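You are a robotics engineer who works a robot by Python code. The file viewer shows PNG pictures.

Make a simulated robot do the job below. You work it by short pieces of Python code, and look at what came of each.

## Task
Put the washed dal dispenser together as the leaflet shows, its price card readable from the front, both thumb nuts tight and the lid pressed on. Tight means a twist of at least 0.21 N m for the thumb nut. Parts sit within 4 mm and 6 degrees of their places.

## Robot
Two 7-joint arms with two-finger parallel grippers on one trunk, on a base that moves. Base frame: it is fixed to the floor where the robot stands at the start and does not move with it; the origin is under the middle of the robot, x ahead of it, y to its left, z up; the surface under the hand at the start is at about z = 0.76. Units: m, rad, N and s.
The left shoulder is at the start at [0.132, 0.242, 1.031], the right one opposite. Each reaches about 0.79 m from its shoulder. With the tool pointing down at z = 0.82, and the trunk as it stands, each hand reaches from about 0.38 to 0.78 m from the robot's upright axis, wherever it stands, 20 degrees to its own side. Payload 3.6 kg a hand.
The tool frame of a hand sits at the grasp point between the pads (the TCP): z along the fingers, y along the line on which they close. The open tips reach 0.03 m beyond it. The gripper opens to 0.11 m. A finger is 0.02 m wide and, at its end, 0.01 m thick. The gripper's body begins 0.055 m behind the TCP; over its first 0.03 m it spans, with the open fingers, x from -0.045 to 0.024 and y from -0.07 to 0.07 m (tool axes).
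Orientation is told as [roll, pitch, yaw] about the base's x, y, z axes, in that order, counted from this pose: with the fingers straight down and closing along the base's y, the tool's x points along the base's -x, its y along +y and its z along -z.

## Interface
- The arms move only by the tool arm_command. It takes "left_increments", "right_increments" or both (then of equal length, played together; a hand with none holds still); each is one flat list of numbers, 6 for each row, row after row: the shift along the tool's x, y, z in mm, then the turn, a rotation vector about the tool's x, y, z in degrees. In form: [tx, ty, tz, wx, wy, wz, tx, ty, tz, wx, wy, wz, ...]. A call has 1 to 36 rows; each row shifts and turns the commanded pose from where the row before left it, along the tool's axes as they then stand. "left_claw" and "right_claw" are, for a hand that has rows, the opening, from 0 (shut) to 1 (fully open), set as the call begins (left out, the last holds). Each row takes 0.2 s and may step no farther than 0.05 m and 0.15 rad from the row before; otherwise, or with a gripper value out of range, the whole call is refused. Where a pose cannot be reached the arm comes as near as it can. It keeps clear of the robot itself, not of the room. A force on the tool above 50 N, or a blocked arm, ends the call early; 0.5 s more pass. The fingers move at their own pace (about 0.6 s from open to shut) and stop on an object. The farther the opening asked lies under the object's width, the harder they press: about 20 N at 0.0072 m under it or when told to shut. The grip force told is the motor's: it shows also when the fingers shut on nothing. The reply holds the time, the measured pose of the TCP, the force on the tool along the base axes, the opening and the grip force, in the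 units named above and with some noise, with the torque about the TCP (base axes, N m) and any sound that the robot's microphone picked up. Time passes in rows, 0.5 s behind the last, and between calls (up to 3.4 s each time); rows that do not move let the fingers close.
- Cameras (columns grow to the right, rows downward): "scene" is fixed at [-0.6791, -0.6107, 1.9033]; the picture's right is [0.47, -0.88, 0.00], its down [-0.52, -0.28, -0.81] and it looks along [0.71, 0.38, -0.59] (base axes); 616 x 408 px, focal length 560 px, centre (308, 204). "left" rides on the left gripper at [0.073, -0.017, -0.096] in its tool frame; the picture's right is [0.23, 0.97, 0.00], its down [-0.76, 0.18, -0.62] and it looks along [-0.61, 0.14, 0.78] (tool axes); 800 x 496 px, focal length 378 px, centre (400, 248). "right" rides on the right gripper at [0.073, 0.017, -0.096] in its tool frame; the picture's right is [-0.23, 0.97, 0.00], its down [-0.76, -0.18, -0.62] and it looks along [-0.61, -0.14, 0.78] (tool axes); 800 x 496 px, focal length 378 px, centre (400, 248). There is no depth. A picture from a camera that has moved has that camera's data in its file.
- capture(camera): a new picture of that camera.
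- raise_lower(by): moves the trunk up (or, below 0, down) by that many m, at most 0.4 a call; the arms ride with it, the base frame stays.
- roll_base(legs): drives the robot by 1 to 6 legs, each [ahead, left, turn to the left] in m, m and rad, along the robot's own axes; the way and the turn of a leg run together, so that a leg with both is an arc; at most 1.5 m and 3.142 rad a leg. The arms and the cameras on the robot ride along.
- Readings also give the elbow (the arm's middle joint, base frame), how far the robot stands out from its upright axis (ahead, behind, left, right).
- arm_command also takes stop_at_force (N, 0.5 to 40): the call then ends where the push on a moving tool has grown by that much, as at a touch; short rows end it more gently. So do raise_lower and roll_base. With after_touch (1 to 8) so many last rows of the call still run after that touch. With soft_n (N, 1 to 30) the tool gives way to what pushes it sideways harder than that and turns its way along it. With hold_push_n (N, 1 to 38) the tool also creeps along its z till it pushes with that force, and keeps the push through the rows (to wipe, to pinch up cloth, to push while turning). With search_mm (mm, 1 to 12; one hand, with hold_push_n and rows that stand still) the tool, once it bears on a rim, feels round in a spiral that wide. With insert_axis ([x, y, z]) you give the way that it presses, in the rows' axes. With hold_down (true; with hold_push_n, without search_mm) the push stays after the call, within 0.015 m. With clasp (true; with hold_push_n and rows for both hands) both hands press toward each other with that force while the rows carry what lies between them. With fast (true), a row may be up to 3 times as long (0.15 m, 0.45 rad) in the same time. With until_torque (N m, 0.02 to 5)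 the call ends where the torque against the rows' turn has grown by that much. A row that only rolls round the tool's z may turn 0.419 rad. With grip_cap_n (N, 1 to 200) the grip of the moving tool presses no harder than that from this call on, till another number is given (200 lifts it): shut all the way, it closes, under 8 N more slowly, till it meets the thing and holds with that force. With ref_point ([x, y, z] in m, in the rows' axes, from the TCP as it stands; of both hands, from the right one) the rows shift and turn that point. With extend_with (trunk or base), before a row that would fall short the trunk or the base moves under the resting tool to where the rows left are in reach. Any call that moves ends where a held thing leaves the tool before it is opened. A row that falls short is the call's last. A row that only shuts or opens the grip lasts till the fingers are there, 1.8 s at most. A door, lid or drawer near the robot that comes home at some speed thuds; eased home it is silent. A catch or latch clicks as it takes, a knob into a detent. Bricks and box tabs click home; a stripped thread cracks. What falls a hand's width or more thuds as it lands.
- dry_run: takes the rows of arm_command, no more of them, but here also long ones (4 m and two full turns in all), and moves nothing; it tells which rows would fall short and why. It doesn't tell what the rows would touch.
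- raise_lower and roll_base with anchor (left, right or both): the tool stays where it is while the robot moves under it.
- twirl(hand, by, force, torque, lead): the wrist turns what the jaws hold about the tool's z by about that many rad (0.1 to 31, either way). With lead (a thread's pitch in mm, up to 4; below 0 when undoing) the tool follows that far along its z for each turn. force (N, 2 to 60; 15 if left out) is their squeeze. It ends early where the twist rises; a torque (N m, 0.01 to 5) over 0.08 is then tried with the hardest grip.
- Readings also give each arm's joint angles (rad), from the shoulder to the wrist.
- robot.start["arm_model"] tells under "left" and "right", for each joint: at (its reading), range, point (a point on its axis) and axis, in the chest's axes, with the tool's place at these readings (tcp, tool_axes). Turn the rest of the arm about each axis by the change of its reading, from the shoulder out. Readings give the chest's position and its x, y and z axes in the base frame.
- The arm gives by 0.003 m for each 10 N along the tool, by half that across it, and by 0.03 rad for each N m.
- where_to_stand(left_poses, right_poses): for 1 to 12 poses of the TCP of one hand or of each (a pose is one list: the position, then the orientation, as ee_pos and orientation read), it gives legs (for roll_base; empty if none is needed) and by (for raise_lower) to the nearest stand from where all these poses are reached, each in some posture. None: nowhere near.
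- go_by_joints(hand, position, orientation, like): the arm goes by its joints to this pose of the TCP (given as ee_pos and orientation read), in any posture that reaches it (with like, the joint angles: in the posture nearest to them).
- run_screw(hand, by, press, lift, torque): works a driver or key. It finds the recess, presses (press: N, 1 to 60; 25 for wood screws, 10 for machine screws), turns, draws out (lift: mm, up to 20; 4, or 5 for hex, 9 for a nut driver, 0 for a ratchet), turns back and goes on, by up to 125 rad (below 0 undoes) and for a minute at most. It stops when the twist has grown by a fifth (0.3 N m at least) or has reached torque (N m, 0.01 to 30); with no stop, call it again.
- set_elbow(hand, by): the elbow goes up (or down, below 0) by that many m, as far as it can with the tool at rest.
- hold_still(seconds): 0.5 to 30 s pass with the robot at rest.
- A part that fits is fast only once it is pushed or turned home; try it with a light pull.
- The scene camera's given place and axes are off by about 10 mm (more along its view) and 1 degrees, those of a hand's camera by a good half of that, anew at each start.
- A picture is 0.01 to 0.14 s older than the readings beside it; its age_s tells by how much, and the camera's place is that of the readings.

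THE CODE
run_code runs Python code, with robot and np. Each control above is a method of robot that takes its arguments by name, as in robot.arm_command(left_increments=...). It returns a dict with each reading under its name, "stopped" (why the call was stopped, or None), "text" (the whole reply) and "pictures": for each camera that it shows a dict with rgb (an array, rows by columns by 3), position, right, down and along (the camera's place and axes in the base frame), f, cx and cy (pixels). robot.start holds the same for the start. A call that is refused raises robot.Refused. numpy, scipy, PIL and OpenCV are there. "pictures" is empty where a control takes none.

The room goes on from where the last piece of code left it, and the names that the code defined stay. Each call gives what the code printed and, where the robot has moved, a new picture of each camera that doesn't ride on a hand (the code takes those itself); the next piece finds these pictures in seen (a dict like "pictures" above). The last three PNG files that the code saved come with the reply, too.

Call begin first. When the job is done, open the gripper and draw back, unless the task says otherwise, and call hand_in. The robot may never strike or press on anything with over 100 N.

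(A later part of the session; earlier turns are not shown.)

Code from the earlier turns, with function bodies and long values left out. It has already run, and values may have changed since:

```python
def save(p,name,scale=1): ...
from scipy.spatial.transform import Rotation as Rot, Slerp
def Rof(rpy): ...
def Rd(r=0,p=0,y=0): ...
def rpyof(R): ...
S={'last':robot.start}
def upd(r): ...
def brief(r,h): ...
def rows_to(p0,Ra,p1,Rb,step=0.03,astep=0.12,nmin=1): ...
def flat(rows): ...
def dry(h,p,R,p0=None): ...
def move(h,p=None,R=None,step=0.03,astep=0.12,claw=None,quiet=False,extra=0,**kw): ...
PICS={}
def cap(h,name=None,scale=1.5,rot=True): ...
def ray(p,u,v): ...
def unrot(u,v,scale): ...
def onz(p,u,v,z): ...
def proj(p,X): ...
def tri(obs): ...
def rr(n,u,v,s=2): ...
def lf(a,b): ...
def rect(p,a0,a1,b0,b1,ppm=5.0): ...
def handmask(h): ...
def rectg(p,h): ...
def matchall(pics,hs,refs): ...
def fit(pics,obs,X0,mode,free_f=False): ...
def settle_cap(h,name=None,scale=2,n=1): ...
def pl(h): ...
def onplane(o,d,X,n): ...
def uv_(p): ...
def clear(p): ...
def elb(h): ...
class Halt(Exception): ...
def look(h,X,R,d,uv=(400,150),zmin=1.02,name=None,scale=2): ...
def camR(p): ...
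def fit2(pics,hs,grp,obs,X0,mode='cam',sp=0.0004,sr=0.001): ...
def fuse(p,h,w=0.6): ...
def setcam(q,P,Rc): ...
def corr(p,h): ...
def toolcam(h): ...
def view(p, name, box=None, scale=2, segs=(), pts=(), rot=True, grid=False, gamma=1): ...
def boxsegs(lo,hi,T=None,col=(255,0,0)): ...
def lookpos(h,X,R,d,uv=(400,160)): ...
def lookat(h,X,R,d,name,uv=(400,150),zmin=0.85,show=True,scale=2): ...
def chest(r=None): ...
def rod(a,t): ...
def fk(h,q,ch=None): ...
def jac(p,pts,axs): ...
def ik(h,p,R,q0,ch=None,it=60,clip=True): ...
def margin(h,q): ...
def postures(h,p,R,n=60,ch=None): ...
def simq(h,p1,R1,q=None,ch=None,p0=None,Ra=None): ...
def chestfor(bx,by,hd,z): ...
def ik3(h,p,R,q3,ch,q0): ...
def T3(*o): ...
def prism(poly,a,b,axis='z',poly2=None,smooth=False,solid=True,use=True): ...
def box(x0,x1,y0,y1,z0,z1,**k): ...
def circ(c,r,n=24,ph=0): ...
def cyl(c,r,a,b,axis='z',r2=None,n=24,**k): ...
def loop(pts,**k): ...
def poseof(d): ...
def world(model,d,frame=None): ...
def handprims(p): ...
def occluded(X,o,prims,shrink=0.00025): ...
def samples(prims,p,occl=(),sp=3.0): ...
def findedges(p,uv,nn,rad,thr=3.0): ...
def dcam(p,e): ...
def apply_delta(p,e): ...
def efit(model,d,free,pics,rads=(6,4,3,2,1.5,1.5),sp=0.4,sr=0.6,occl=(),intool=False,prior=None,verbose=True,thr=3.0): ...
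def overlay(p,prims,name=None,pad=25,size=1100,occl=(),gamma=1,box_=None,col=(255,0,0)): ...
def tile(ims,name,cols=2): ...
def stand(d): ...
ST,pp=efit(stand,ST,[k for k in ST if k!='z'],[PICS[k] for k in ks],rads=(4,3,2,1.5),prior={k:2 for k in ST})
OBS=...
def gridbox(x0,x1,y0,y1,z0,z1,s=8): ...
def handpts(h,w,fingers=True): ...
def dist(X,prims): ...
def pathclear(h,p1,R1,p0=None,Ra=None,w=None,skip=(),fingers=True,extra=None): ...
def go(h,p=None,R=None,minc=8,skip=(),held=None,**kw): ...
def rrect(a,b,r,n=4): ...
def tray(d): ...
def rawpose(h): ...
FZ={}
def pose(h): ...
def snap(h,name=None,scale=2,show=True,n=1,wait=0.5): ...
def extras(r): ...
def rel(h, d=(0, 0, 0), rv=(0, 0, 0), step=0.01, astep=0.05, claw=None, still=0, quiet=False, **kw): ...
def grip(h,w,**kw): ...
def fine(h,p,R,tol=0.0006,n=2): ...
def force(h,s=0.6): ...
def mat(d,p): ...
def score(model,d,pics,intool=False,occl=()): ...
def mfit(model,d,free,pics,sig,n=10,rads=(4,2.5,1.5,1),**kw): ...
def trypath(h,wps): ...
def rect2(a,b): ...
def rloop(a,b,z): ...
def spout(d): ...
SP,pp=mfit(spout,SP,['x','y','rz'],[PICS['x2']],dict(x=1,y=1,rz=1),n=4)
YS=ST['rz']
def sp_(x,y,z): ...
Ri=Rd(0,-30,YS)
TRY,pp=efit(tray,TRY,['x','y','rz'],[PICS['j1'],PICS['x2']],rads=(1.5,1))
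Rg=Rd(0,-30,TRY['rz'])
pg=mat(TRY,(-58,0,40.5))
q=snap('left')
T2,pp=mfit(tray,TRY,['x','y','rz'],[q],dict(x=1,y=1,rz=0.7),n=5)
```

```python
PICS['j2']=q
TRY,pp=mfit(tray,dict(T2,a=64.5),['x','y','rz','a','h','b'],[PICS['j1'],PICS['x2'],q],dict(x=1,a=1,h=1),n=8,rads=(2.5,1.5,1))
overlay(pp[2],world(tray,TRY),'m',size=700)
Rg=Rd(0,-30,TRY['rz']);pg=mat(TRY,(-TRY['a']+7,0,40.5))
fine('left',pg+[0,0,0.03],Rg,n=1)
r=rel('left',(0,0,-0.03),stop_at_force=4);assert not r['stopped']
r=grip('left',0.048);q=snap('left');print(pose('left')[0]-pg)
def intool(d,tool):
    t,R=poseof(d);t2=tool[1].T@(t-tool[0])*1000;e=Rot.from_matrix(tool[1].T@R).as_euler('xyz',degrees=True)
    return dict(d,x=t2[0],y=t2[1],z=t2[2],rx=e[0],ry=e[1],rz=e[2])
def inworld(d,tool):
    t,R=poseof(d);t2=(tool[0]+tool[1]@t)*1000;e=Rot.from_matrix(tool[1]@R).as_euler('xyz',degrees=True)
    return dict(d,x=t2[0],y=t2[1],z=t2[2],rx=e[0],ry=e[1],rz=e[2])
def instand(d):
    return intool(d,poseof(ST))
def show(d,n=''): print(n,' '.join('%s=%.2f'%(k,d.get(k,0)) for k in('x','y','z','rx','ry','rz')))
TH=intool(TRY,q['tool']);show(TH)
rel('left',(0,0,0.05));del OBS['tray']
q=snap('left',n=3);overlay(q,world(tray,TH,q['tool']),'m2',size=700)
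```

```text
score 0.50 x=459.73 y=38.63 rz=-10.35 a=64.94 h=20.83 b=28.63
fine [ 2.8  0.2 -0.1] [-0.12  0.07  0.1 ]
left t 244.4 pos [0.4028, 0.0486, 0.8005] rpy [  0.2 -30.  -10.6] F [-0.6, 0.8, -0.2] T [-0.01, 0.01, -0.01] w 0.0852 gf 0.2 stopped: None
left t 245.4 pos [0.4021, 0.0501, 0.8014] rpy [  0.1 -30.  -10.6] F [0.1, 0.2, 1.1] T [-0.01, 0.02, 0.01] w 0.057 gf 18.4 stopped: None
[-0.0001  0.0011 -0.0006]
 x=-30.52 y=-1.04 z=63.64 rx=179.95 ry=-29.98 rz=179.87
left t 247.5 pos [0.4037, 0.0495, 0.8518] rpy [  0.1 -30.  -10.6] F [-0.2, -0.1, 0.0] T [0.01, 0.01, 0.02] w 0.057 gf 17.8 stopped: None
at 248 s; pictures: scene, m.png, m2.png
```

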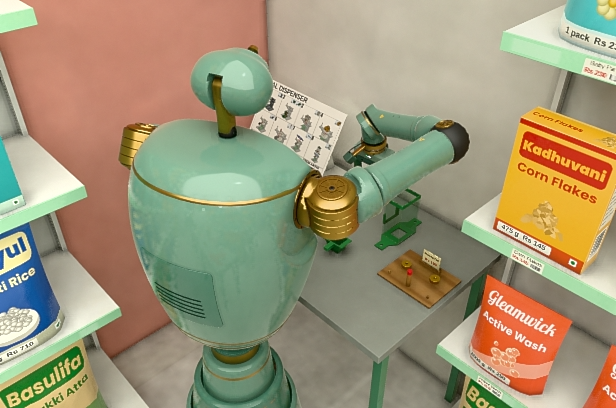

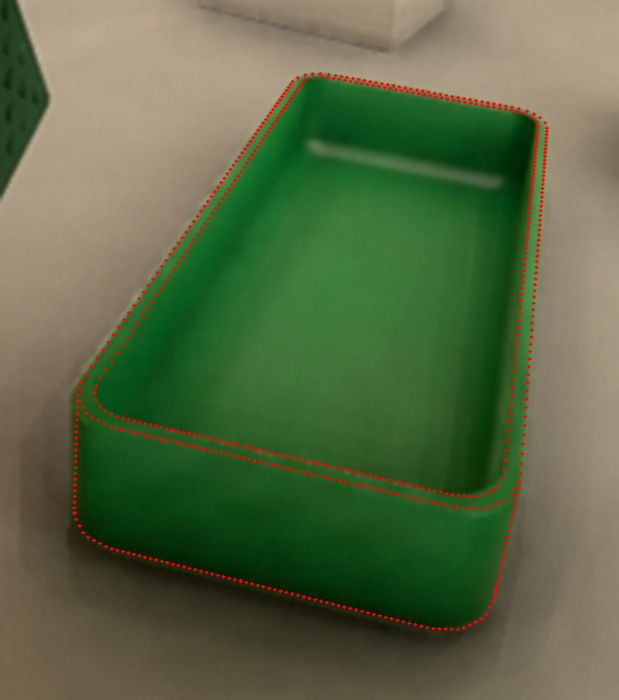

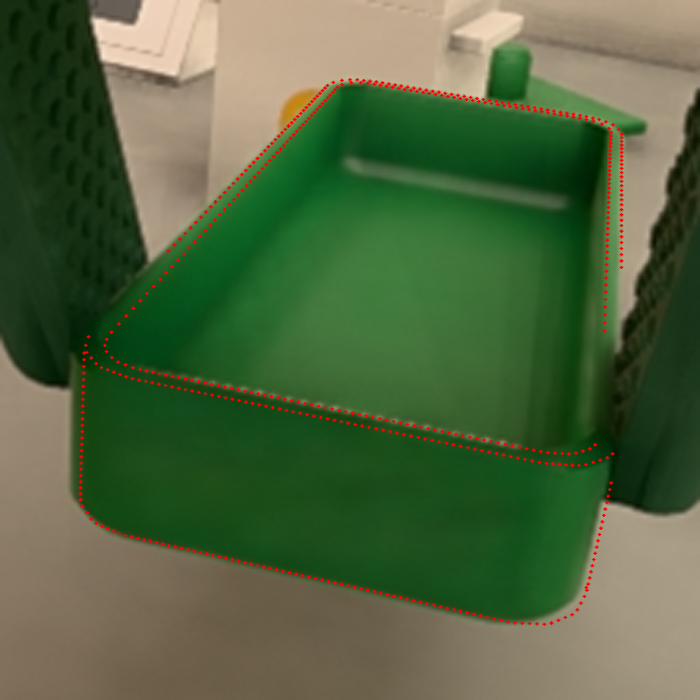

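```python
TH.update(y=0,rx=180,rz=180,b=29)
TH,_=efit(tray,TH,['x','y','z','ry','rz'],[q],rads=(2,1.5,1),intool=True,prior=dict(x=1,y=0.5,z=1,ry=1,rz=0.5))
def toolfor(dS,dH,frame=None):
    t,R_=poseof(dS);f=poseof(ST) if frame is None else frame
    t,R_=f[0]+f[1]@t,f[1]@R_;th,Rh=poseof(dH);Rt=R_@Rh.T;return t-Rt@th,Rt
def heldpts(model,dH,s=6):
    o=[]
    for pr in world(model,dH):
        V=pr['V'];n=pr['n']
        if pr.get('loop'): continue
        for i in range(n):
            for a,b in((V[i],V[(i+1)%n]),(V[n+i],V[n+(i+1)%n]),(V[i],V[n+i])): o+=list(np.linspace(a,b,max(2,int(np.linalg.norm(a-b)*1000/s))))
    return np.array(o)
def P_(x,y,z,rz=0,rx=0,ry=0): return dict(x=x,y=y,z=z,rz=rz,rx=rx,ry=ry)
hp=heldpts(tray,TH)
go('left',pose('left')[0]*[1,1,0]+[0,0,0.895],held=hp)
go('left',*toolfor(P_(-122,-110,90),TH),held=hp)
go('left',*toolfor(P_(-115,0,60),TH),held=hp)
go('left',*toolfor(P_(-100,0,25),TH),held=hp)
q=snap('left',n=3)
def locate(q,extra=(),model=None,d=None,sp=2.0,sr=3.0,rads=(4,2.5,1.5,1)):
    d,pp=efit(model or stand,d or ST,[],[q],rads=rads,sp=sp,sr=sr,occl=extra,verbose=False)
    print('locate: shift',((pp[0]['tool'][0]-q['tool'][0])*1000).round(1),'turn',np.degrees(Rot.from_matrix(pp[0]['tool'][1]@q['tool'][1].T).as_rotvec()).round(2),'score %.2f'%score(model or stand,d,pp,occl=extra))
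    return pp[0]
q2=locate(q,world(tray,TH,q['tool']))
overlay(q2,world(stand,ST)+world(tray,TH,q2['tool']),'m',size=1300,box_=(100,80,700,496))
show(instand(inworld(TH,q2['tool'])))
```

```text
n 270 med 0.28 x=-30.50(0.12) y=-0.27(0.05) z=64.16(0.17) ry=-30.03(0.06) rz=180.08(0.08)
left t 248.9 pos [0.4024, 0.0509, 0.8971] rpy [  0.1 -30.1 -10.5] F [0.2, 0.3, 0.4] T [-0.02, 0.01, 0.0] w 0.057 gf 17.8 stopped: None
   elbow [0.386  0.3401 1.1199] 0.299 q [1.227, 0.41, -1.922, 2.225, 1.012, -1.873, 2.393]
left t 255.2 pos [0.4141, 0.3787, 0.8897] rpy [ -0.1 -30.1 -13.8] F [0.4, -0.4, -0.4] T [0.0, 0.0, -0.02] w 0.057 gf 18.5 stopped: None
   elbow [0.151  0.5532 1.2316] 0.135 q [1.443, 1.548, -2.149, 2.203, 0.656, -0.668, 1.166]
left t 258.2 pos [0.4458, 0.4783, 0.8578] rpy [ -0.2 -30.1 -14.3] F [-1.0, -0.7, 0.0] T [0.04, 0.04, 0.04] w 0.057 gf 18.4 stopped: None
   elbow [0.1591 0.5502 1.231 ] 0.135 q [1.415, 1.525, -2.131, 1.803, 1.161, -0.325, 0.431]
left t 260.2 pos [0.4614, 0.4775, 0.8255] rpy [  0.  -30.  -14.3] F [-0.5, -0.2, -1.4] T [-0.02, 0.02, 0.0] w 0.057 gf 18.0 stopped: None
   elbow [0.1933 0.5447 1.2142] 0.128 q [1.332, 1.401, -2.129, 1.674, 1.063, -0.223, 0.525]
locate: shift [-1.7  1.3  0.3] turn [-0.01 -0.01  0.09] score 0.52
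 x=-100.73 y=-0.13 z=24.84 rx=-0.10 ry=0.06 rz=-0.20
at 261 s; pictures: scene, m.png
```

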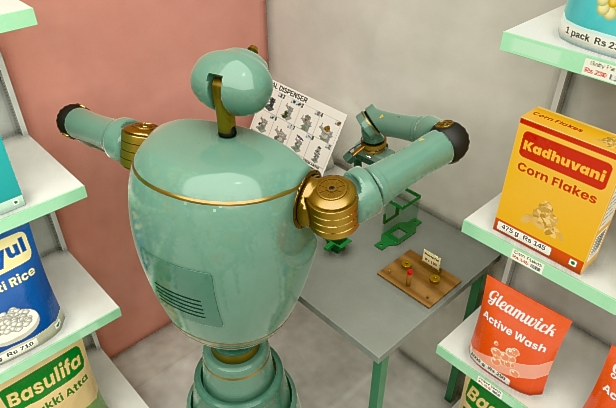

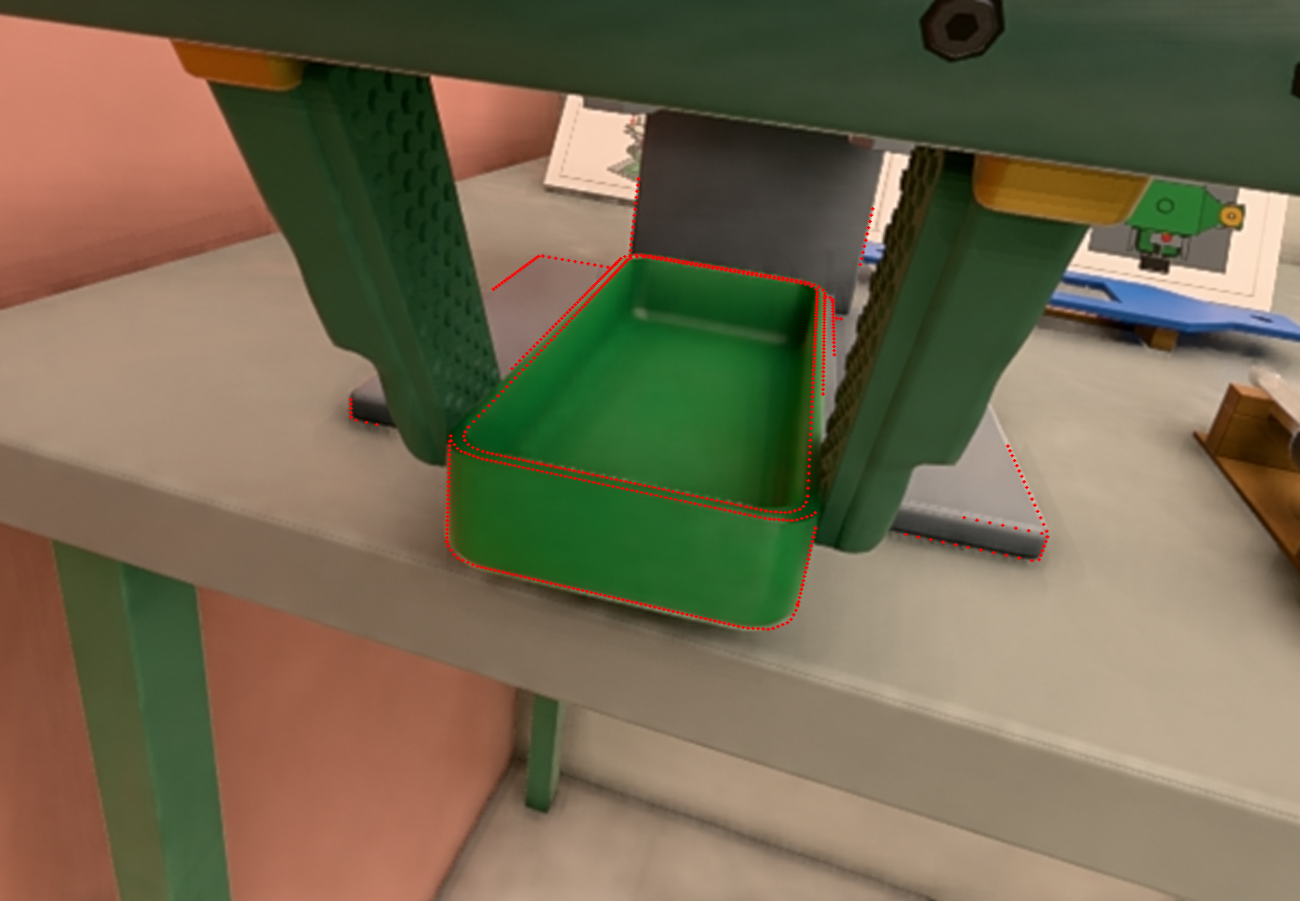

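```python
def setloc(h,q2): FZ[h]=(S['last'],q2['tool'])
def toward(h,dS,dH,**kw):
    p,R_=toolfor(dS,dH);a,b=pose(h)
    return rel(h,p-a,np.degrees(Rot.from_matrix(R_@b.T).as_rotvec()),**kw)
setloc('left',q2)
r=toward('left',P_(-100,0,11),TH,step=0.004,stop_at_force=2.5);assert not r['stopped']
fw=poseof(ST)[1][:,0];lw=poseof(ST)[1][:,1];up=np.array([0,0,1.])
r=rel('left',fw*0.045,step=0.005,stop_at_force=3);print(elb('left'),r['left_joint angles'])
q=snap('left',n=3);q2=locate(q,world(tray,TH,q['tool']));show(instand(inworld(TH,q2['tool'])));show(instand(inworld(TH,q['tool'])))
overlay(q2,world(stand,ST)+world(tray,TH,q2['tool']),'m',size=1100,box_=(100,80,700,496))
```

```text
left t 262.0 pos [0.4623, 0.479, 0.8134] rpy [  0.3 -29.7 -14.1] F [0.9, -0.3, 0.4] T [0.01, 0.04, 0.01] w 0.057 gf 18.1 stopped: None
left t 264.8 pos [0.506, 0.4669, 0.8126] rpy [  0.2 -29.8 -14.1] F [-0.9, -1.0, -0.3] T [-0.02, -0.01, -0.02] w 0.057 gf 18.3 stopped: None
(array([0.2329, 0.5288, 1.203 ]), np.float64(0.14106291709037072)) [1.344, 1.251, -2.142, 1.536, 1.159, -0.223, 0.517]
locate: shift [-1.4  0.8  0.2] turn [ 0.04  0.02 -0.08] score 0.40
 x=-55.25 y=1.72 z=11.84 rx=0.17 ry=0.34 rz=0.15
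 x=-53.64 y=1.34 z=11.70 rx=0.14 ry=0.31 rz=0.23
at 265 s; pictures: scene, m.png
```

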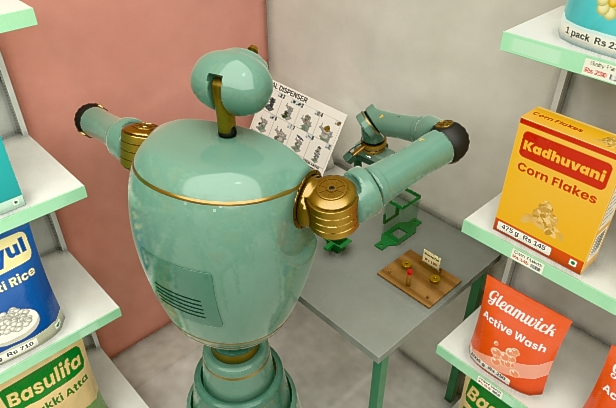

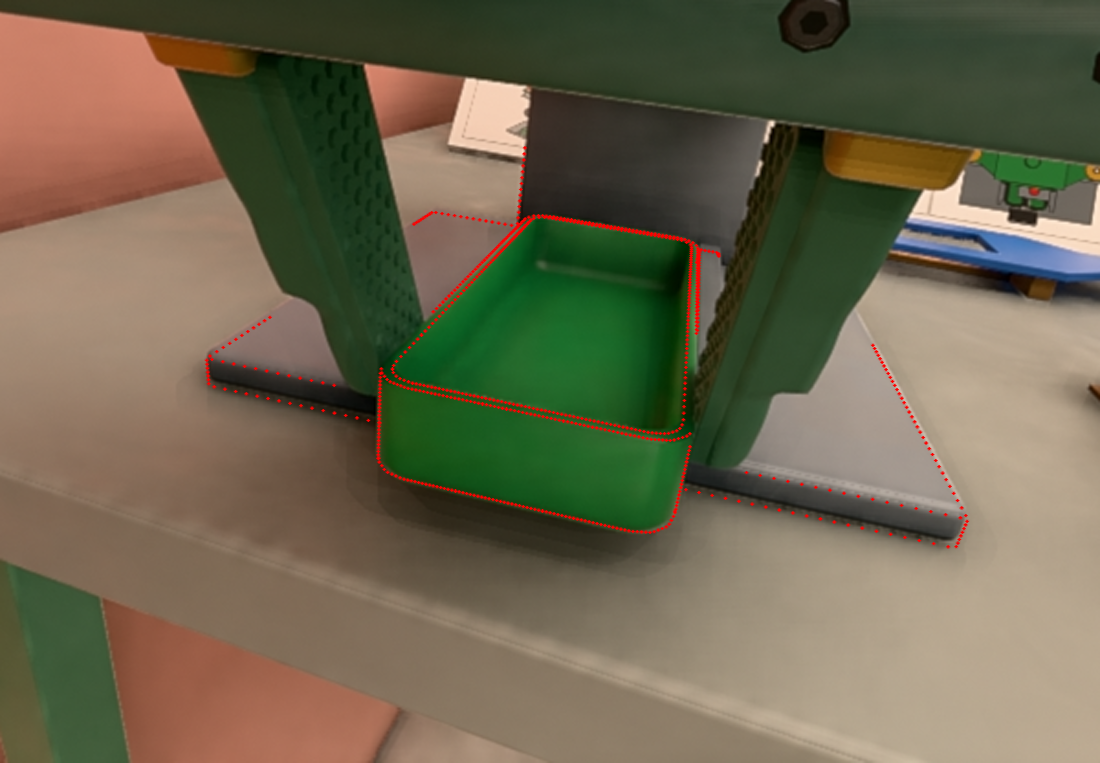

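```python
rel('left',-lw*0.0013-up*0.001,quiet=True)
r=rel('left',fw*0.04,step=0.005,stop_at_force=3);assert not r['stopped']
r=rel('left',fw*0.012,step=0.001,stop_at_force=2.5)
q=snap('left',n=3);q2=locate(q,world(tray,TH,q['tool']));show(instand(inworld(TH,q2['tool'])));show(instand(inworld(TH,q['tool'])))
overlay(q2,world(stand,ST)+world(tray,TH,q2['tool']),'m',size=1100,box_=(100,80,700,496))
```

```text
left t 267.6 pos [0.5427, 0.4568, 0.8117] rpy [  0.1 -29.8 -14. ] F [0.2, -0.8, 0.4] T [-0.06, -0.1, 0.0] w 0.057 gf 18.4 stopped: None
left t 270.0 pos [0.5496, 0.4562, 0.8113] rpy [  0.1 -29.8 -14. ] F [-2.2, 0.7, 1.5] T [-0.08, -0.06, -0.09] w 0.057 gf 18.5 stopped: stopped in row 9 (left hand): the force on the tool changed by as much as was asked; the commanded pose now lies on the row's line, as far along as the tool got
   | stopped in row 9 (left hand): the force on the tool changed by as much as was asked; the commanded pose now lies on the row's line, as far along as the tool got
locate: shift [ 0.8  0.1 -1.2] turn [ 0.02 -0.11 -0.14] score 0.29
 x=-7.79 y=-0.14 z=10.17 rx=0.21 ry=0.11 rz=0.09
 x=-8.57 y=-0.32 z=11.22 rx=0.17 ry=0.22 rz=0.23
at 270 s; pictures: scene, m.png
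```

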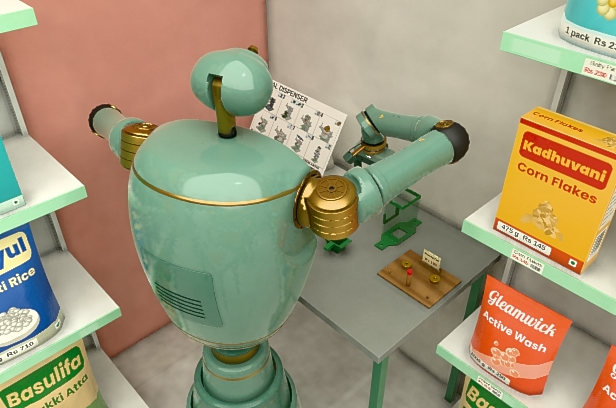

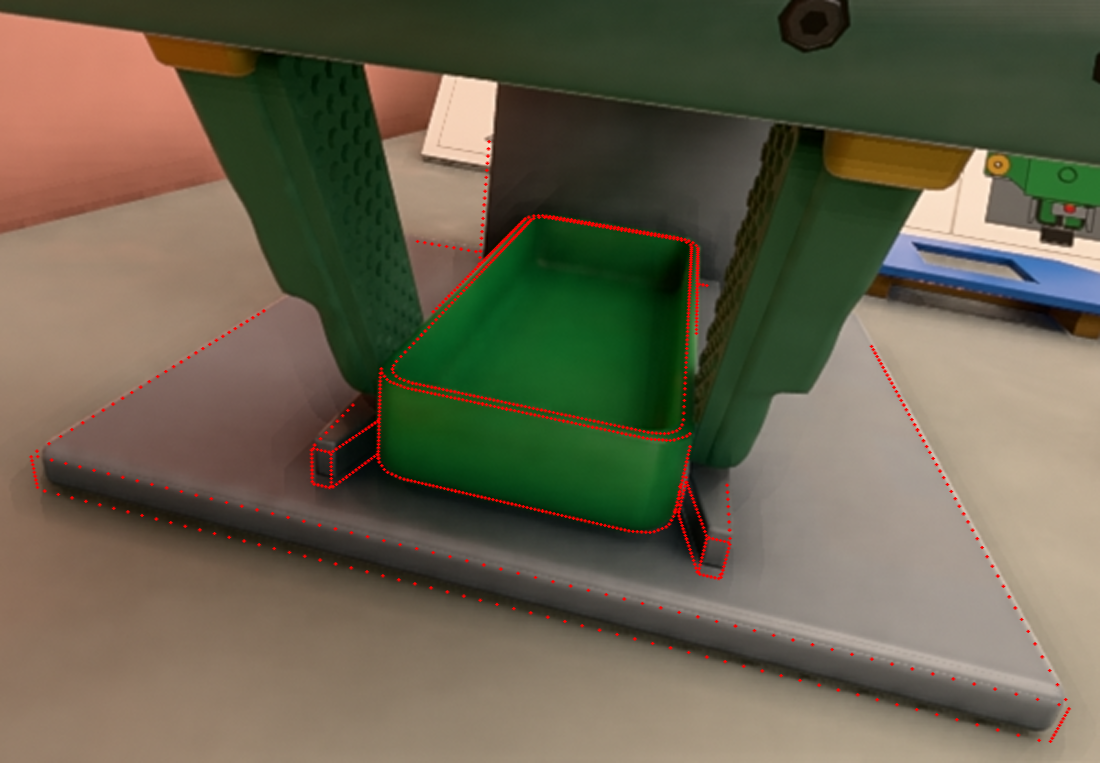

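```python
rel('left',-fw*0.0006-up*0.0008,still=1)
grip('left',0.075)
rel('left',up*0.006,quiet=True)
r=rel('left',-fw*0.06+up*0.035,step=0.01,stop_at_force=4)
grip('left',0.11)
q=snap('left','k1',n=3,show=False)
TRS=dict(TRY,x=-8,y=0,z=9,rx=0,ry=0,rz=0);TRW=inworld(TRS,poseof(ST))
q2=locate(q,world(tray,TRW))
TRW,_=efit(tray,TRW,['x','y','rz'],[q2],sp=0.01,sr=0.01,rads=(2.5,1.5,1),occl=OBS['stand']);show(instand(TRW))
overlay(q2,world(stand,ST)+world(tray,TRW),'m',size=1100,box_=(100,80,700,496))
OBS['tray']=world(tray,TRW)
```

```text
left t 270.9 pos [0.5494, 0.456, 0.8113] rpy [  0.1 -29.8 -13.9] F [0.2, -0.9, 1.2] T [-0.03, -0.07, 0.02] w 0.057 gf 18.3 stopped: None
left t 271.9 pos [0.5481, 0.4554, 0.8101] rpy [  0.1 -29.8 -13.9] F [-0.5, 0.4, 0.3] T [0.01, 0.0, 0.02] w 0.0752 gf 0.1 stopped: None
left t 275.7 pos [0.4919, 0.4708, 0.8507] rpy [  0.1 -29.8 -13.9] F [0.0, -0.4, -1.0] T [-0.01, 0.01, -0.02] w 0.0752 gf 0.1 stopped: None
left t 276.6 pos [0.4918, 0.4706, 0.8507] rpy [  0.1 -29.8 -13.9] F [0.0, -0.4, 1.0] T [0.03, 0.01, -0.01] w 0.11 gf 0.0 stopped: None
locate: shift [ 2.1 -0.1 -1.5] turn [0.05 0.07 0.1 ] score 0.36
n 228 med 0.32 x=606.97(0.12) y=440.58(0.08) rz=-14.12(0.12)
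 x=-7.36 y=-0.47 z=9.00 rx=0.00 ry=0.00 rz=0.08
at 277 s; pictures: scene, m.png
```

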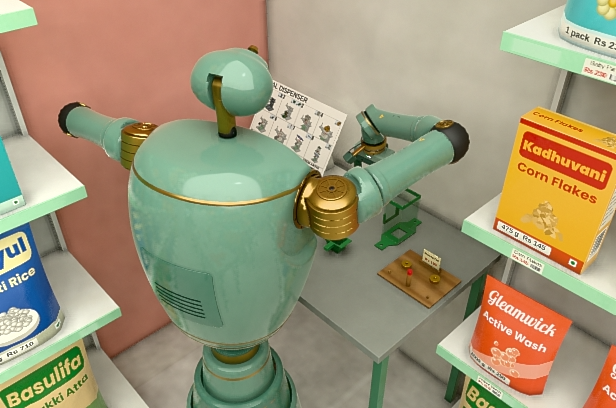

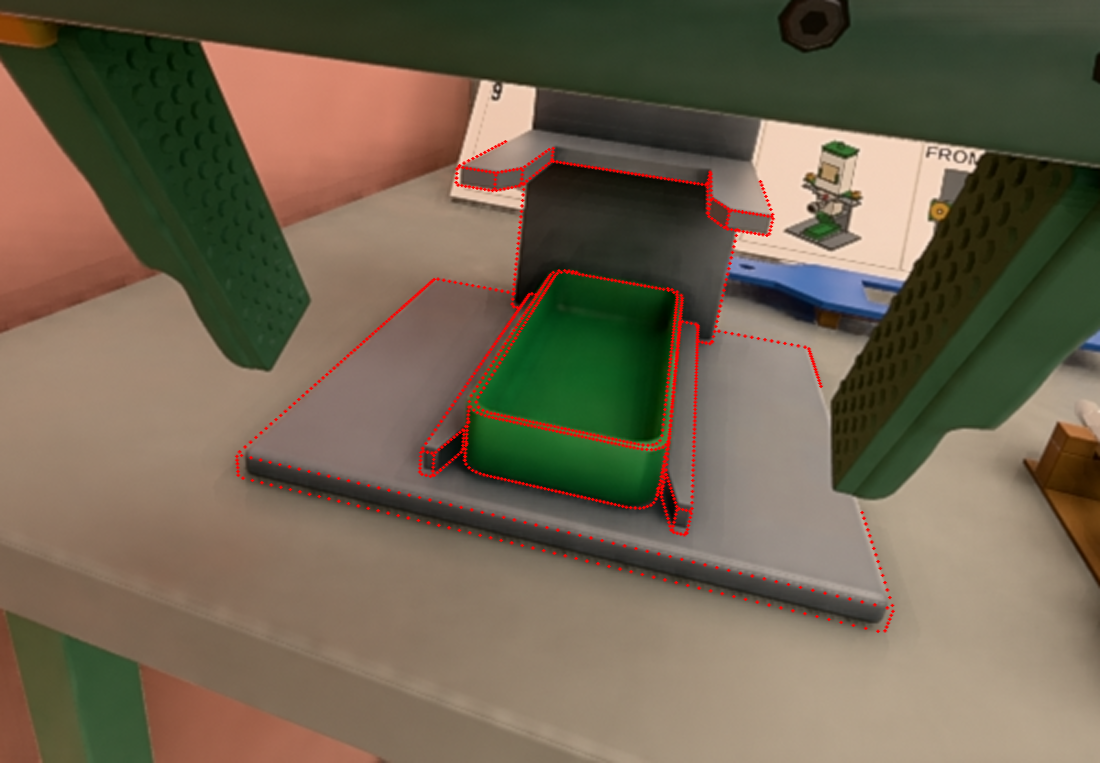

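```python
stand0=stand
def stand(d):
    o=stand0(d);g=type('g',(),d)
    o[0]=prism(rrect((g.bx1-g.bx0)/2,g.by,2,2)+[(g.bx0+g.bx1)/2,0],g.b0,g.bz,smooth=True)
    for s in(1,-1): pass
    o.append(rloop(g.ix+1.7,g.iy+1.2,g.zt));return o
ST['b0']=2
ST,pp=efit(stand,ST,[k for k in ST if k!='z'],[PICS[k] for k in('d1','d2','d3','b1','b3','b4','k1','e1','e2')],rads=(2,1.5,1),prior={k:1 for k in ST},sp=0.6)
OBS['stand']=world(stand,ST);fw=poseof(ST)[1][:,0];lw=poseof(ST)[1][:,1]
for pit in(-33,-42):
    a=np.radians(-pit);loc=np.array([-40-30*np.sin(a),0,31+30*np.cos(a)])
    Rg=Rd(0,pit,SP['rz']);pg=mat(SP,loc);SH=intool(SP,(pg,Rg));zs=ST['kz']-SP['h']+SP['t']
    trypath('left',[(sp_(-185,-100,130),Rd(0,-30,YS)),([0.43,0.1,0.9],Rg),(pg+[0,0,0.05],Rg),(pg,Rg),([0.43,0.1,0.92],Rg),toolfor(P_(-100,-110,75),SH),toolfor(P_(-80,0,zs+2),SH),toolfor(P_(0,0,zs+1),SH)])
    print(pathclear('left',*toolfor(P_(0,0,zs),SH),*toolfor(P_(-80,0,zs),SH),w=0.04)['stand'])
```

```text
n 9020 med 0.29 x=613.92(0.26) y=438.96(0.21) rz=-14.21(0.02) zt=155.80(0.21) tt=5.44(0.06) bx0=-84.62(0.12) bx1=74.03(0.22) by=89.92(0.10) bz=7.64(0.31) cx0=57.14(0.08) cx1=67.48(0.12) cy=45.66(0.08) ix=27.90(0.05) iy=33.99(0.06) fx=35.87(0.06) fy=47.81(0.06) tx=-58.07(0.08) ty0=-29.90(0.08) ty1=12.17(0.09) kb=25.60(0.10) ki=29.04(0.06) kz=89.61(0.25) kt=5.59(0.07) hx=-45.86(0.12) hy=-8.74(0.11) hr=3.48(0.08) wx=19.82(0.04) wy=100.03(0.12) sy=86.19(0.10) pr=7.89(0.04) pz=172.30(0.22) sr=3.61(0.04) sz=199.54(0.21) kx=-33.91(0.11) ko=46.07(0.07) kc=34.07(0.15) kx2=-21.36(0.46) rx0=-74.98(0.18) ro=38.13(0.05) rc=33.96(0.14) rx2=-59.61(0.52) ri=30.22(0.05) rz_=17.71(0.31) b0=1.48(0.32)
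[0.41  0.387 0.89 ] ok True min clear 0.129 margin 0.32 elbow [0.141 0.554 1.233] [ 1.28  1.58 -1.98  2.19  0.69 -0.64  1.09]
[0.43 0.1  0.9 ] ok True min clear 0.124 margin 0.15 elbow [0.351 0.409 1.12 ] [ 1.17  0.66 -1.84  2.27  0.81 -1.66  2.06]
[ 0.477 -0.055  0.867] ok True min clear 0.258 margin 0.30 elbow [0.388 0.254 1.087] [ 1.12  0.13 -1.77  1.72  0.9  -1.63  2.03]
[ 0.477 -0.055  0.817] ok True min clear 0.331 margin 0.51 elbow [0.375 0.246 1.068] [ 1.06  0.11 -1.83  1.58  0.77 -1.48  1.99]
[0.43 0.1  0.92] ok True min clear 0.248 margin 0.20 elbow [0.355 0.411 1.13 ] [ 1.2   0.66 -1.81  2.32  0.88 -1.71  2.08]
[0.435 0.371 0.891] ok True min clear 0.126 margin 0.14 elbow [0.164 0.551 1.225] [ 1.29  1.5  -1.98  2.17  0.6  -0.66  1.22]
[0.482 0.472 0.871] ok True min clear 0.131 margin 0.42 elbow [0.173 0.55  1.225] [ 1.38  1.47 -2.04  1.76  1.19 -0.33  0.44]
[0.559 0.453 0.87 ] ok True min clear 0.133 margin 0.54 elbow [0.24  0.529 1.212] [ 1.43  1.25 -2.02  1.56  1.39 -0.38  0.37]
(2.9, [-10.0, 30.0, 30.0])
[0.41  0.387 0.89 ] ok True min clear 0.129 margin 0.32 elbow [0.141 0.554 1.233] [ 1.28  1.58 -1.98  2.19  0.69 -0.64  1.09]
[0.43 0.1  0.9 ] ok True min clear 0.122 margin 0.14 elbow [0.332 0.416 1.098] [ 1.06  0.68 -1.83  2.29  0.56 -1.69  2.09]
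[ 0.473 -0.054  0.865] ok True min clear 0.237 margin 0.28 elbow [0.368 0.262 1.061] [ 1.02  0.16 -1.76  1.76  0.65 -1.67  2.07]
[ 0.473 -0.054  0.815] ok True min clear 0.313 margin 0.53 elbow [0.358 0.253 1.048] [ 0.97  0.13 -1.83  1.61  0.52 -1.52  2.07]
[0.43 0.1  0.92] ok True min clear 0.226 margin 0.17 elbow [0.335 0.418 1.106] [ 1.08  0.69 -1.8   2.34  0.63 -1.74  2.1 ]
[0.432 0.372 0.888] ok True min clear 0.118 margin 0.12 elbow [0.155 0.552 1.224] [ 1.21  1.52 -2.    2.17  0.06 -0.56  1.62]
[0.478 0.473 0.868] ok True min clear 0.127 margin 0.42 elbow [0.164 0.551 1.223] [ 1.28  1.49 -2.02  1.76  0.14 -0.11  1.34]
[0.556 0.454 0.867] ok True min clear 0.129 margin 0.35 elbow [0.237 0.531 1.217] [ 1.5   1.26 -2.22  1.58  0.39 -0.11  1.25]
(3.3, [-10.0, 30.0, 30.0])
at 277 s; pictures: none, as the robot has not moved
```

```python
pit=-35;a=np.radians(-pit);loc=np.array([-40-30*np.sin(a),0,31+30*np.cos(a)])
go('left',sp_(-150,0,130),Rd(0,-30,YS),quiet=True)
go('left',sp_(-175,-110,140),Rd(0,-30,YS),quiet=True)
Rg=Rd(0,pit,SP['rz']);pg=mat(SP,loc)
go('left',[0.44,0.1,0.90],Rg,quiet=True)
go('left',pg+[-0.01,0,0.06],Rg,claw=0.05/0.11)
q1=snap('left',n=2)
go('left',pg+[0,0,0.028],Rg);q=snap('left',n=2)
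SP,pp=mfit(spout,SP,['x','y','z','rz'],[q1,q],dict(x=1,y=1,rz=0.7),n=4,prior=dict(z=0.7))
tile([overlay(p,world(spout,SP),size=600) for p in pp],'m')
```

```text
left t 289.4 pos [0.4654, -0.0551, 0.8773] rpy [ -0.3 -35.1 -15. ] F [0.2, 0.0, 0.1] T [-0.01, -0.01, 0.03] w 0.0501 gf 0.0 stopped: None
   elbow [0.389  0.2526 1.0957] 0.339 q [1.155, 0.136, -1.815, 1.794, 0.892, -1.679, 2.124]
left t 290.6 pos [0.4763, -0.0551, 0.8448] rpy [ -0.2 -35.1 -15.1] F [-0.5, 0.6, 0.0] T [-0.01, 0.0, -0.01] w 0.0501 gf 0.1 stopped: None
   elbow [0.3848 0.2523 1.0839] 0.335 q [1.115, 0.122, -1.843, 1.681, 0.801, -1.557, 2.065]
score 0.48 x=530.58 y=-71.39 z=760.95 rz=-14.82
at 291 s; pictures: scene, m.png
```

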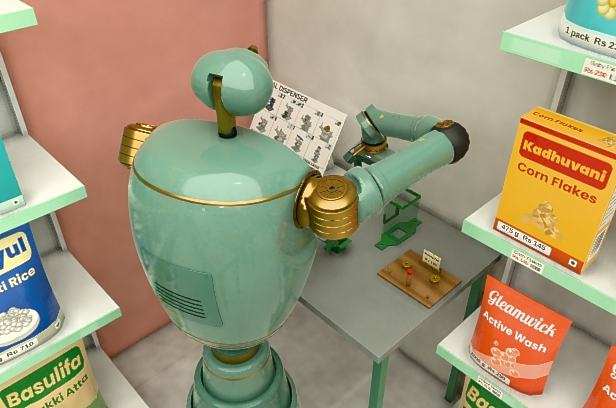

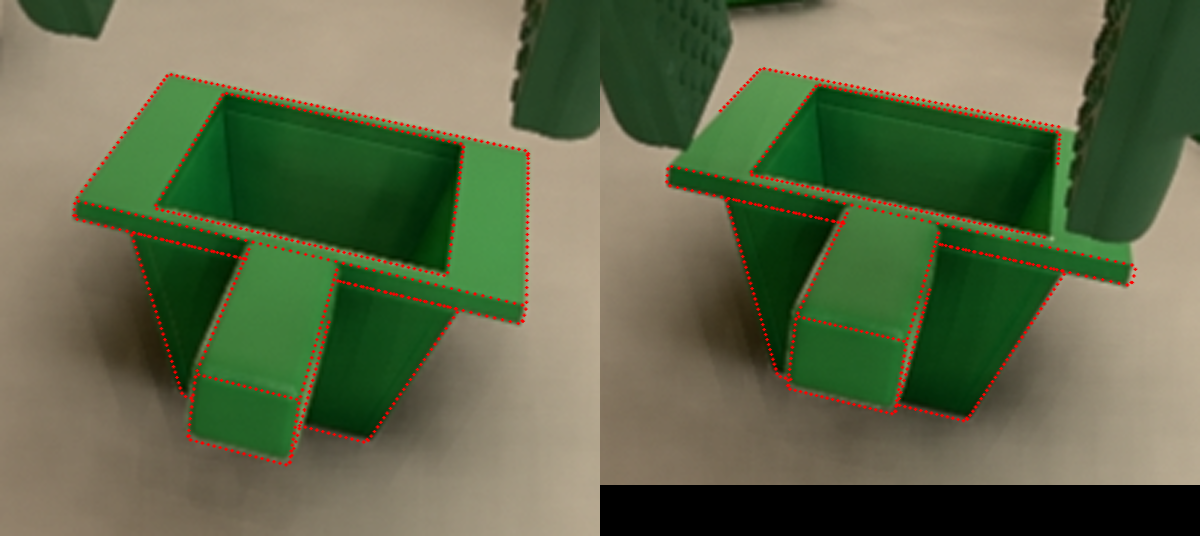

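```python
setloc('left',pp[1]);Rg=Rd(0,pit,SP['rz']);pg=mat(SP,loc)
def to(h,p,R_,**kw):
    a,b=pose(h);return rel(h,np.array(p)-a,np.degrees(Rot.from_matrix(R_@b.T).as_rotvec()),**kw)
r=to('left',pg,Rg,step=0.005,stop_at_force=3);assert not r['stopped']
r=grip('left',0.0);q=snap('left');del OBS['spout']
SH=intool(SP,q['tool']);show(SH)
rel('left',(0,0,0.06))
q=snap('left',n=3);SP.update(hy=8)
SH.update(y=0,rx=180,rz=180,hy=8)
SH,_=mfit(spout,SH,['x','y','z','rx','ry','rz'],[q],dict(x=0.7,z=0.7,ry=0.7),n=4,intool=True,prior=dict(x=1,y=0.5,z=1,ry=1.5,rz=0.5,rx=0.5))
overlay(q,world(spout,SH,q['tool']),'m',size=700)
```

```text
left t 292.8 pos [0.4748, -0.0553, 0.8162] rpy [  0.2 -34.7 -15.2] F [0.1, 0.8, 0.2] T [-0.03, -0.04, -0.03] w 0.0501 gf 0.1 stopped: None
left t 294.0 pos [0.4744, -0.0553, 0.8162] rpy [  0.3 -35.1 -15.4] F [-1.0, -0.5, 1.5] T [-0.06, -0.06, 0.01] w 0.015 gf 20.2 stopped: None
 x=-15.45 y=-1.11 z=78.36 rx=179.90 ry=-35.03 rz=179.62
left t 296.3 pos [0.4752, -0.0557, 0.8762] rpy [  0.6 -34.8 -15.4] F [-0.1, -1.3, -0.5] T [-0.01, 0.03, -0.03] w 0.015 gf 20.1 stopped: None
score 0.56 x=-16.57 y=-0.65 z=79.74 rx=180.08 ry=-34.65 rz=179.82
at 297 s; pictures: scene, m.png
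```

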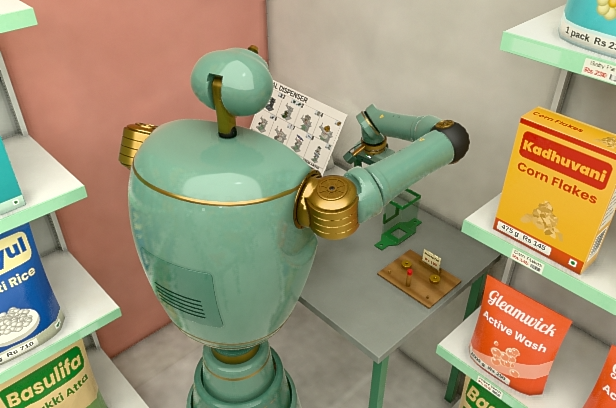

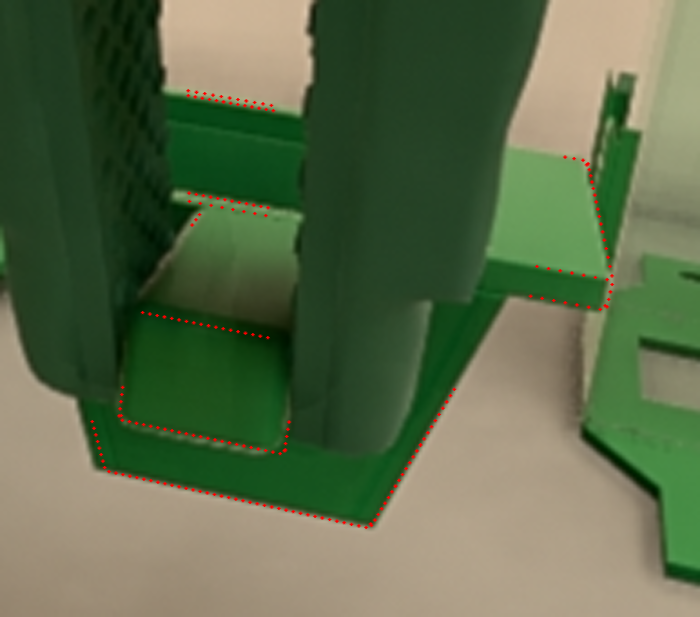

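```python
SH.update(x=-15.9,z=79.0,y=-0.4,ry=-34.8);zs=ST['kz']-SP['h']+SP['t'];print(zs)
hp=heldpts(spout,SH)
go('left',[0.45,0.0,0.925],held=hp,quiet=True)
go('left',[0.44,0.15,0.925],held=hp,quiet=True)
go('left',*toolfor(P_(-100,-100,90),SH),held=hp)
go('left',*toolfor(P_(-90,0,70),SH),held=hp)
go('left',*toolfor(P_(-72,0,zs+4),SH),held=hp)
q=snap('left',n=3);q2=locate(q,world(spout,SH,q['tool'])+OBS['tray'],sp=1,sr=2);show(instand(inworld(SH,q2['tool'])));show(instand(inworld(SH,q['tool'])))
overlay(q2,world(stand,ST)+world(spout,SH,q2['tool'])+OBS['tray'],'m',size=1300,box_=(100,80,700,496))
```

```text
52.95210450188143
left t 305.2 pos [0.4334, 0.3826, 0.9034] rpy [ -0.1 -35.  -14.2] F [0.3, -0.3, -0.1] T [-0.02, 0.04, -0.02] w 0.015 gf 19.6 stopped: None
   elbow [0.1453 0.5537 1.2308] 0.134 q [1.272, 1.567, -1.937, 2.185, 0.593, -0.599, 1.164]
left t 308.3 pos [0.4732, 0.4746, 0.8845] rpy [ -0.2 -35.  -14.2] F [0.9, 0.4, -0.4] T [0.01, 0.04, -0.01] w 0.015 gf 20.8 stopped: None
   elbow [0.1514 0.5558 1.2331] 0.136 q [1.262, 1.543, -1.89, 1.819, 1.199, -0.321, 0.391]
left t 309.0 pos [0.4872, 0.472, 0.8706] rpy [  0.2 -34.5 -14.9] F [0.1, -0.3, -0.9] T [0.01, 0.04, 0.01] w 0.015 gf 20.4 stopped: None
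   elbow [0.17   0.5458 1.2193] 0.125 q [1.246, 1.477, -1.888, 1.758, 1.18, -0.311, 0.414]
locate: shift [ 0.5  0.  -0.1] turn [ 0.11 -0.03  0.07] score 0.45
 x=-72.66 y=-1.25 z=55.76 rx=0.32 ry=0.23 rz=-0.43
 x=-73.18 y=-1.59 z=55.84 rx=0.21 ry=0.24 rz=-0.50
at 309 s; pictures: scene, m.png
```

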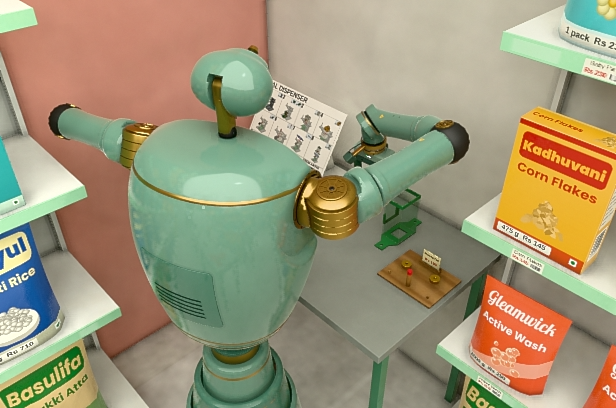

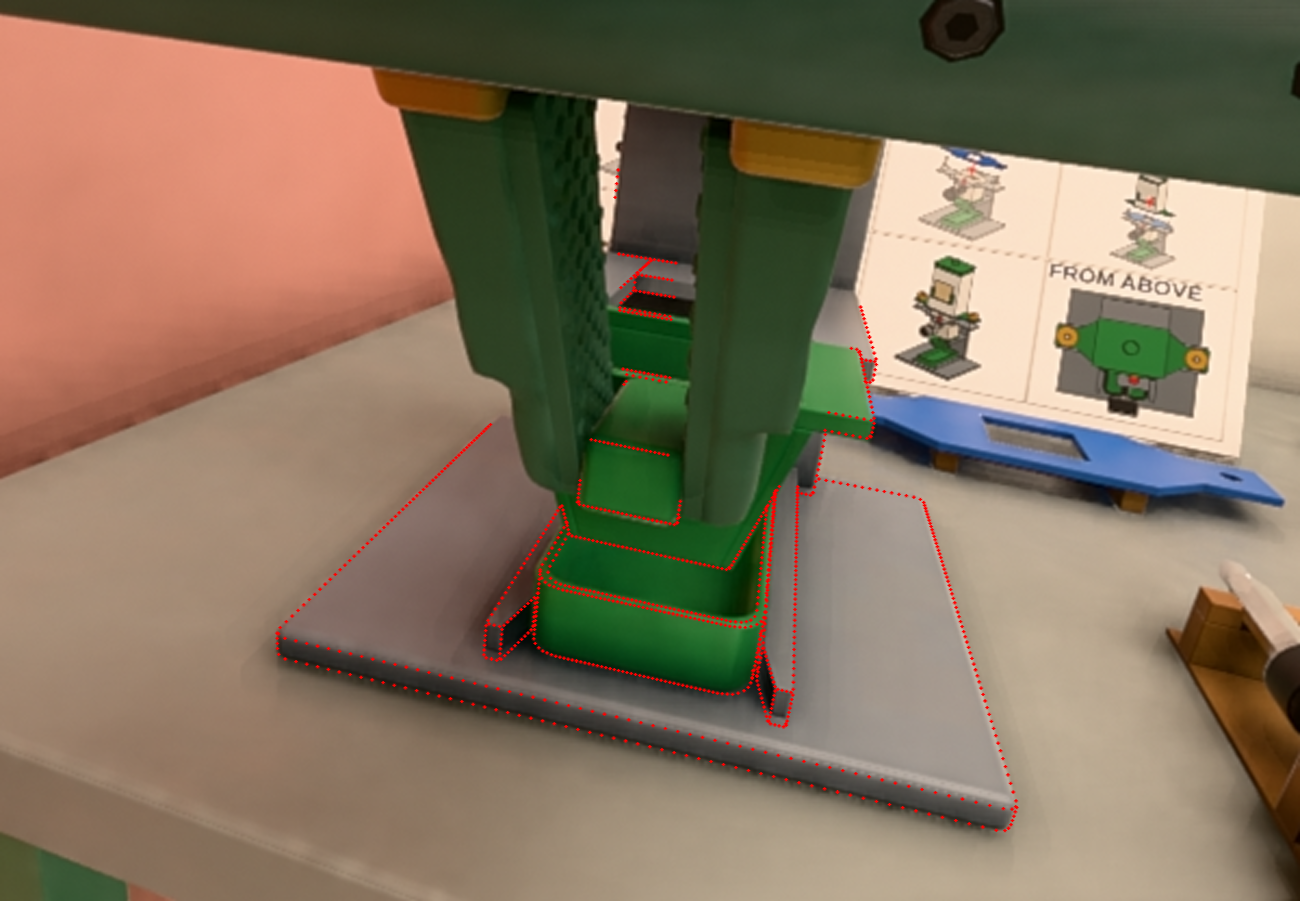

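```python
setloc('left',q2)
r=toward('left',P_(-40,0,zs+3.5),SH,step=0.005,stop_at_force=3);assert not r['stopped']
def check(model,dH,occ=(),name=None,box_=(100,80,700,496),size=1100,**kw):
    q=snap('left',n=2);others=sum([OBS[k] for k in PLACED],[])
    q2=locate(q,world(model,dH,q['tool'])+others,**dict(dict(sp=1,sr=2),**kw));d=instand(inworld(dH,q2['tool']));show(d,'seen');show(instand(inworld(dH,q['tool'])),'read');setloc('left',q2)
    if name: overlay(q2,world(stand,ST)+world(model,dH,q2['tool'])+others,name,size=size,box_=box_)
    return d,q2
PLACED=['tray']
d,q2=check(spout,SH)
r=toward('left',P_(-4,0,zs+2.5),SH,step=0.005,stop_at_force=3);assert not r['stopped']
r=rel('left',-up*0.006,step=0.0007,stop_at_force=2)
d,q2=check(spout,SH,name='m')
```

```text
left t 311.4 pos [0.5191, 0.4657, 0.8739] rpy [ -0.3 -34.8 -14.3] F [0.4, -0.7, 0.0] T [0.05, 0.02, -0.02] w 0.015 gf 19.2 stopped: None
locate: shift [ 0.9 -0.6 -0. ] turn [ 0.15 -0.04  0.1 ] score 0.42
seen x=-40.38 y=1.20 z=56.87 rx=-0.05 ry=-0.01 rz=0.02
read x=-41.37 y=1.30 z=56.90 rx=-0.21 ry=-0.01 rz=-0.08
left t 314.0 pos [0.5539, 0.4553, 0.8722] rpy [ -0.3 -34.8 -14.3] F [0.6, 0.4, -0.4] T [-0.02, 0.06, 0.02] w 0.015 gf 20.1 stopped: None
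left t 315.6 pos [0.5533, 0.4552, 0.8709] rpy [ -0.3 -34.8 -14.3] F [-1.0, 0.1, 0.9] T [0.01, 0.0, -0.02] w 0.015 gf 20.3 stopped: stopped in row 6 (left hand): the force on the tool changed by as much as was asked; the commanded pose now lies on the row's line, as far along as the tool got
   | stopped in row 6 (left hand): the force on the tool changed by as much as was asked; the commanded pose now lies on the row's line, as far along as the tool got
locate: shift [ 0.2 -0.1 -0.8] turn [ 0.14 -0.01  0.08] score 0.42
seen x=-4.29 y=0.41 z=54.19 rx=-0.00 ry=-0.09 rz=0.05
read x=-4.45 y=0.21 z=54.98 rx=-0.14 ry=-0.12 rz=-0.03
at 316 s; pictures: scene, m.png
```

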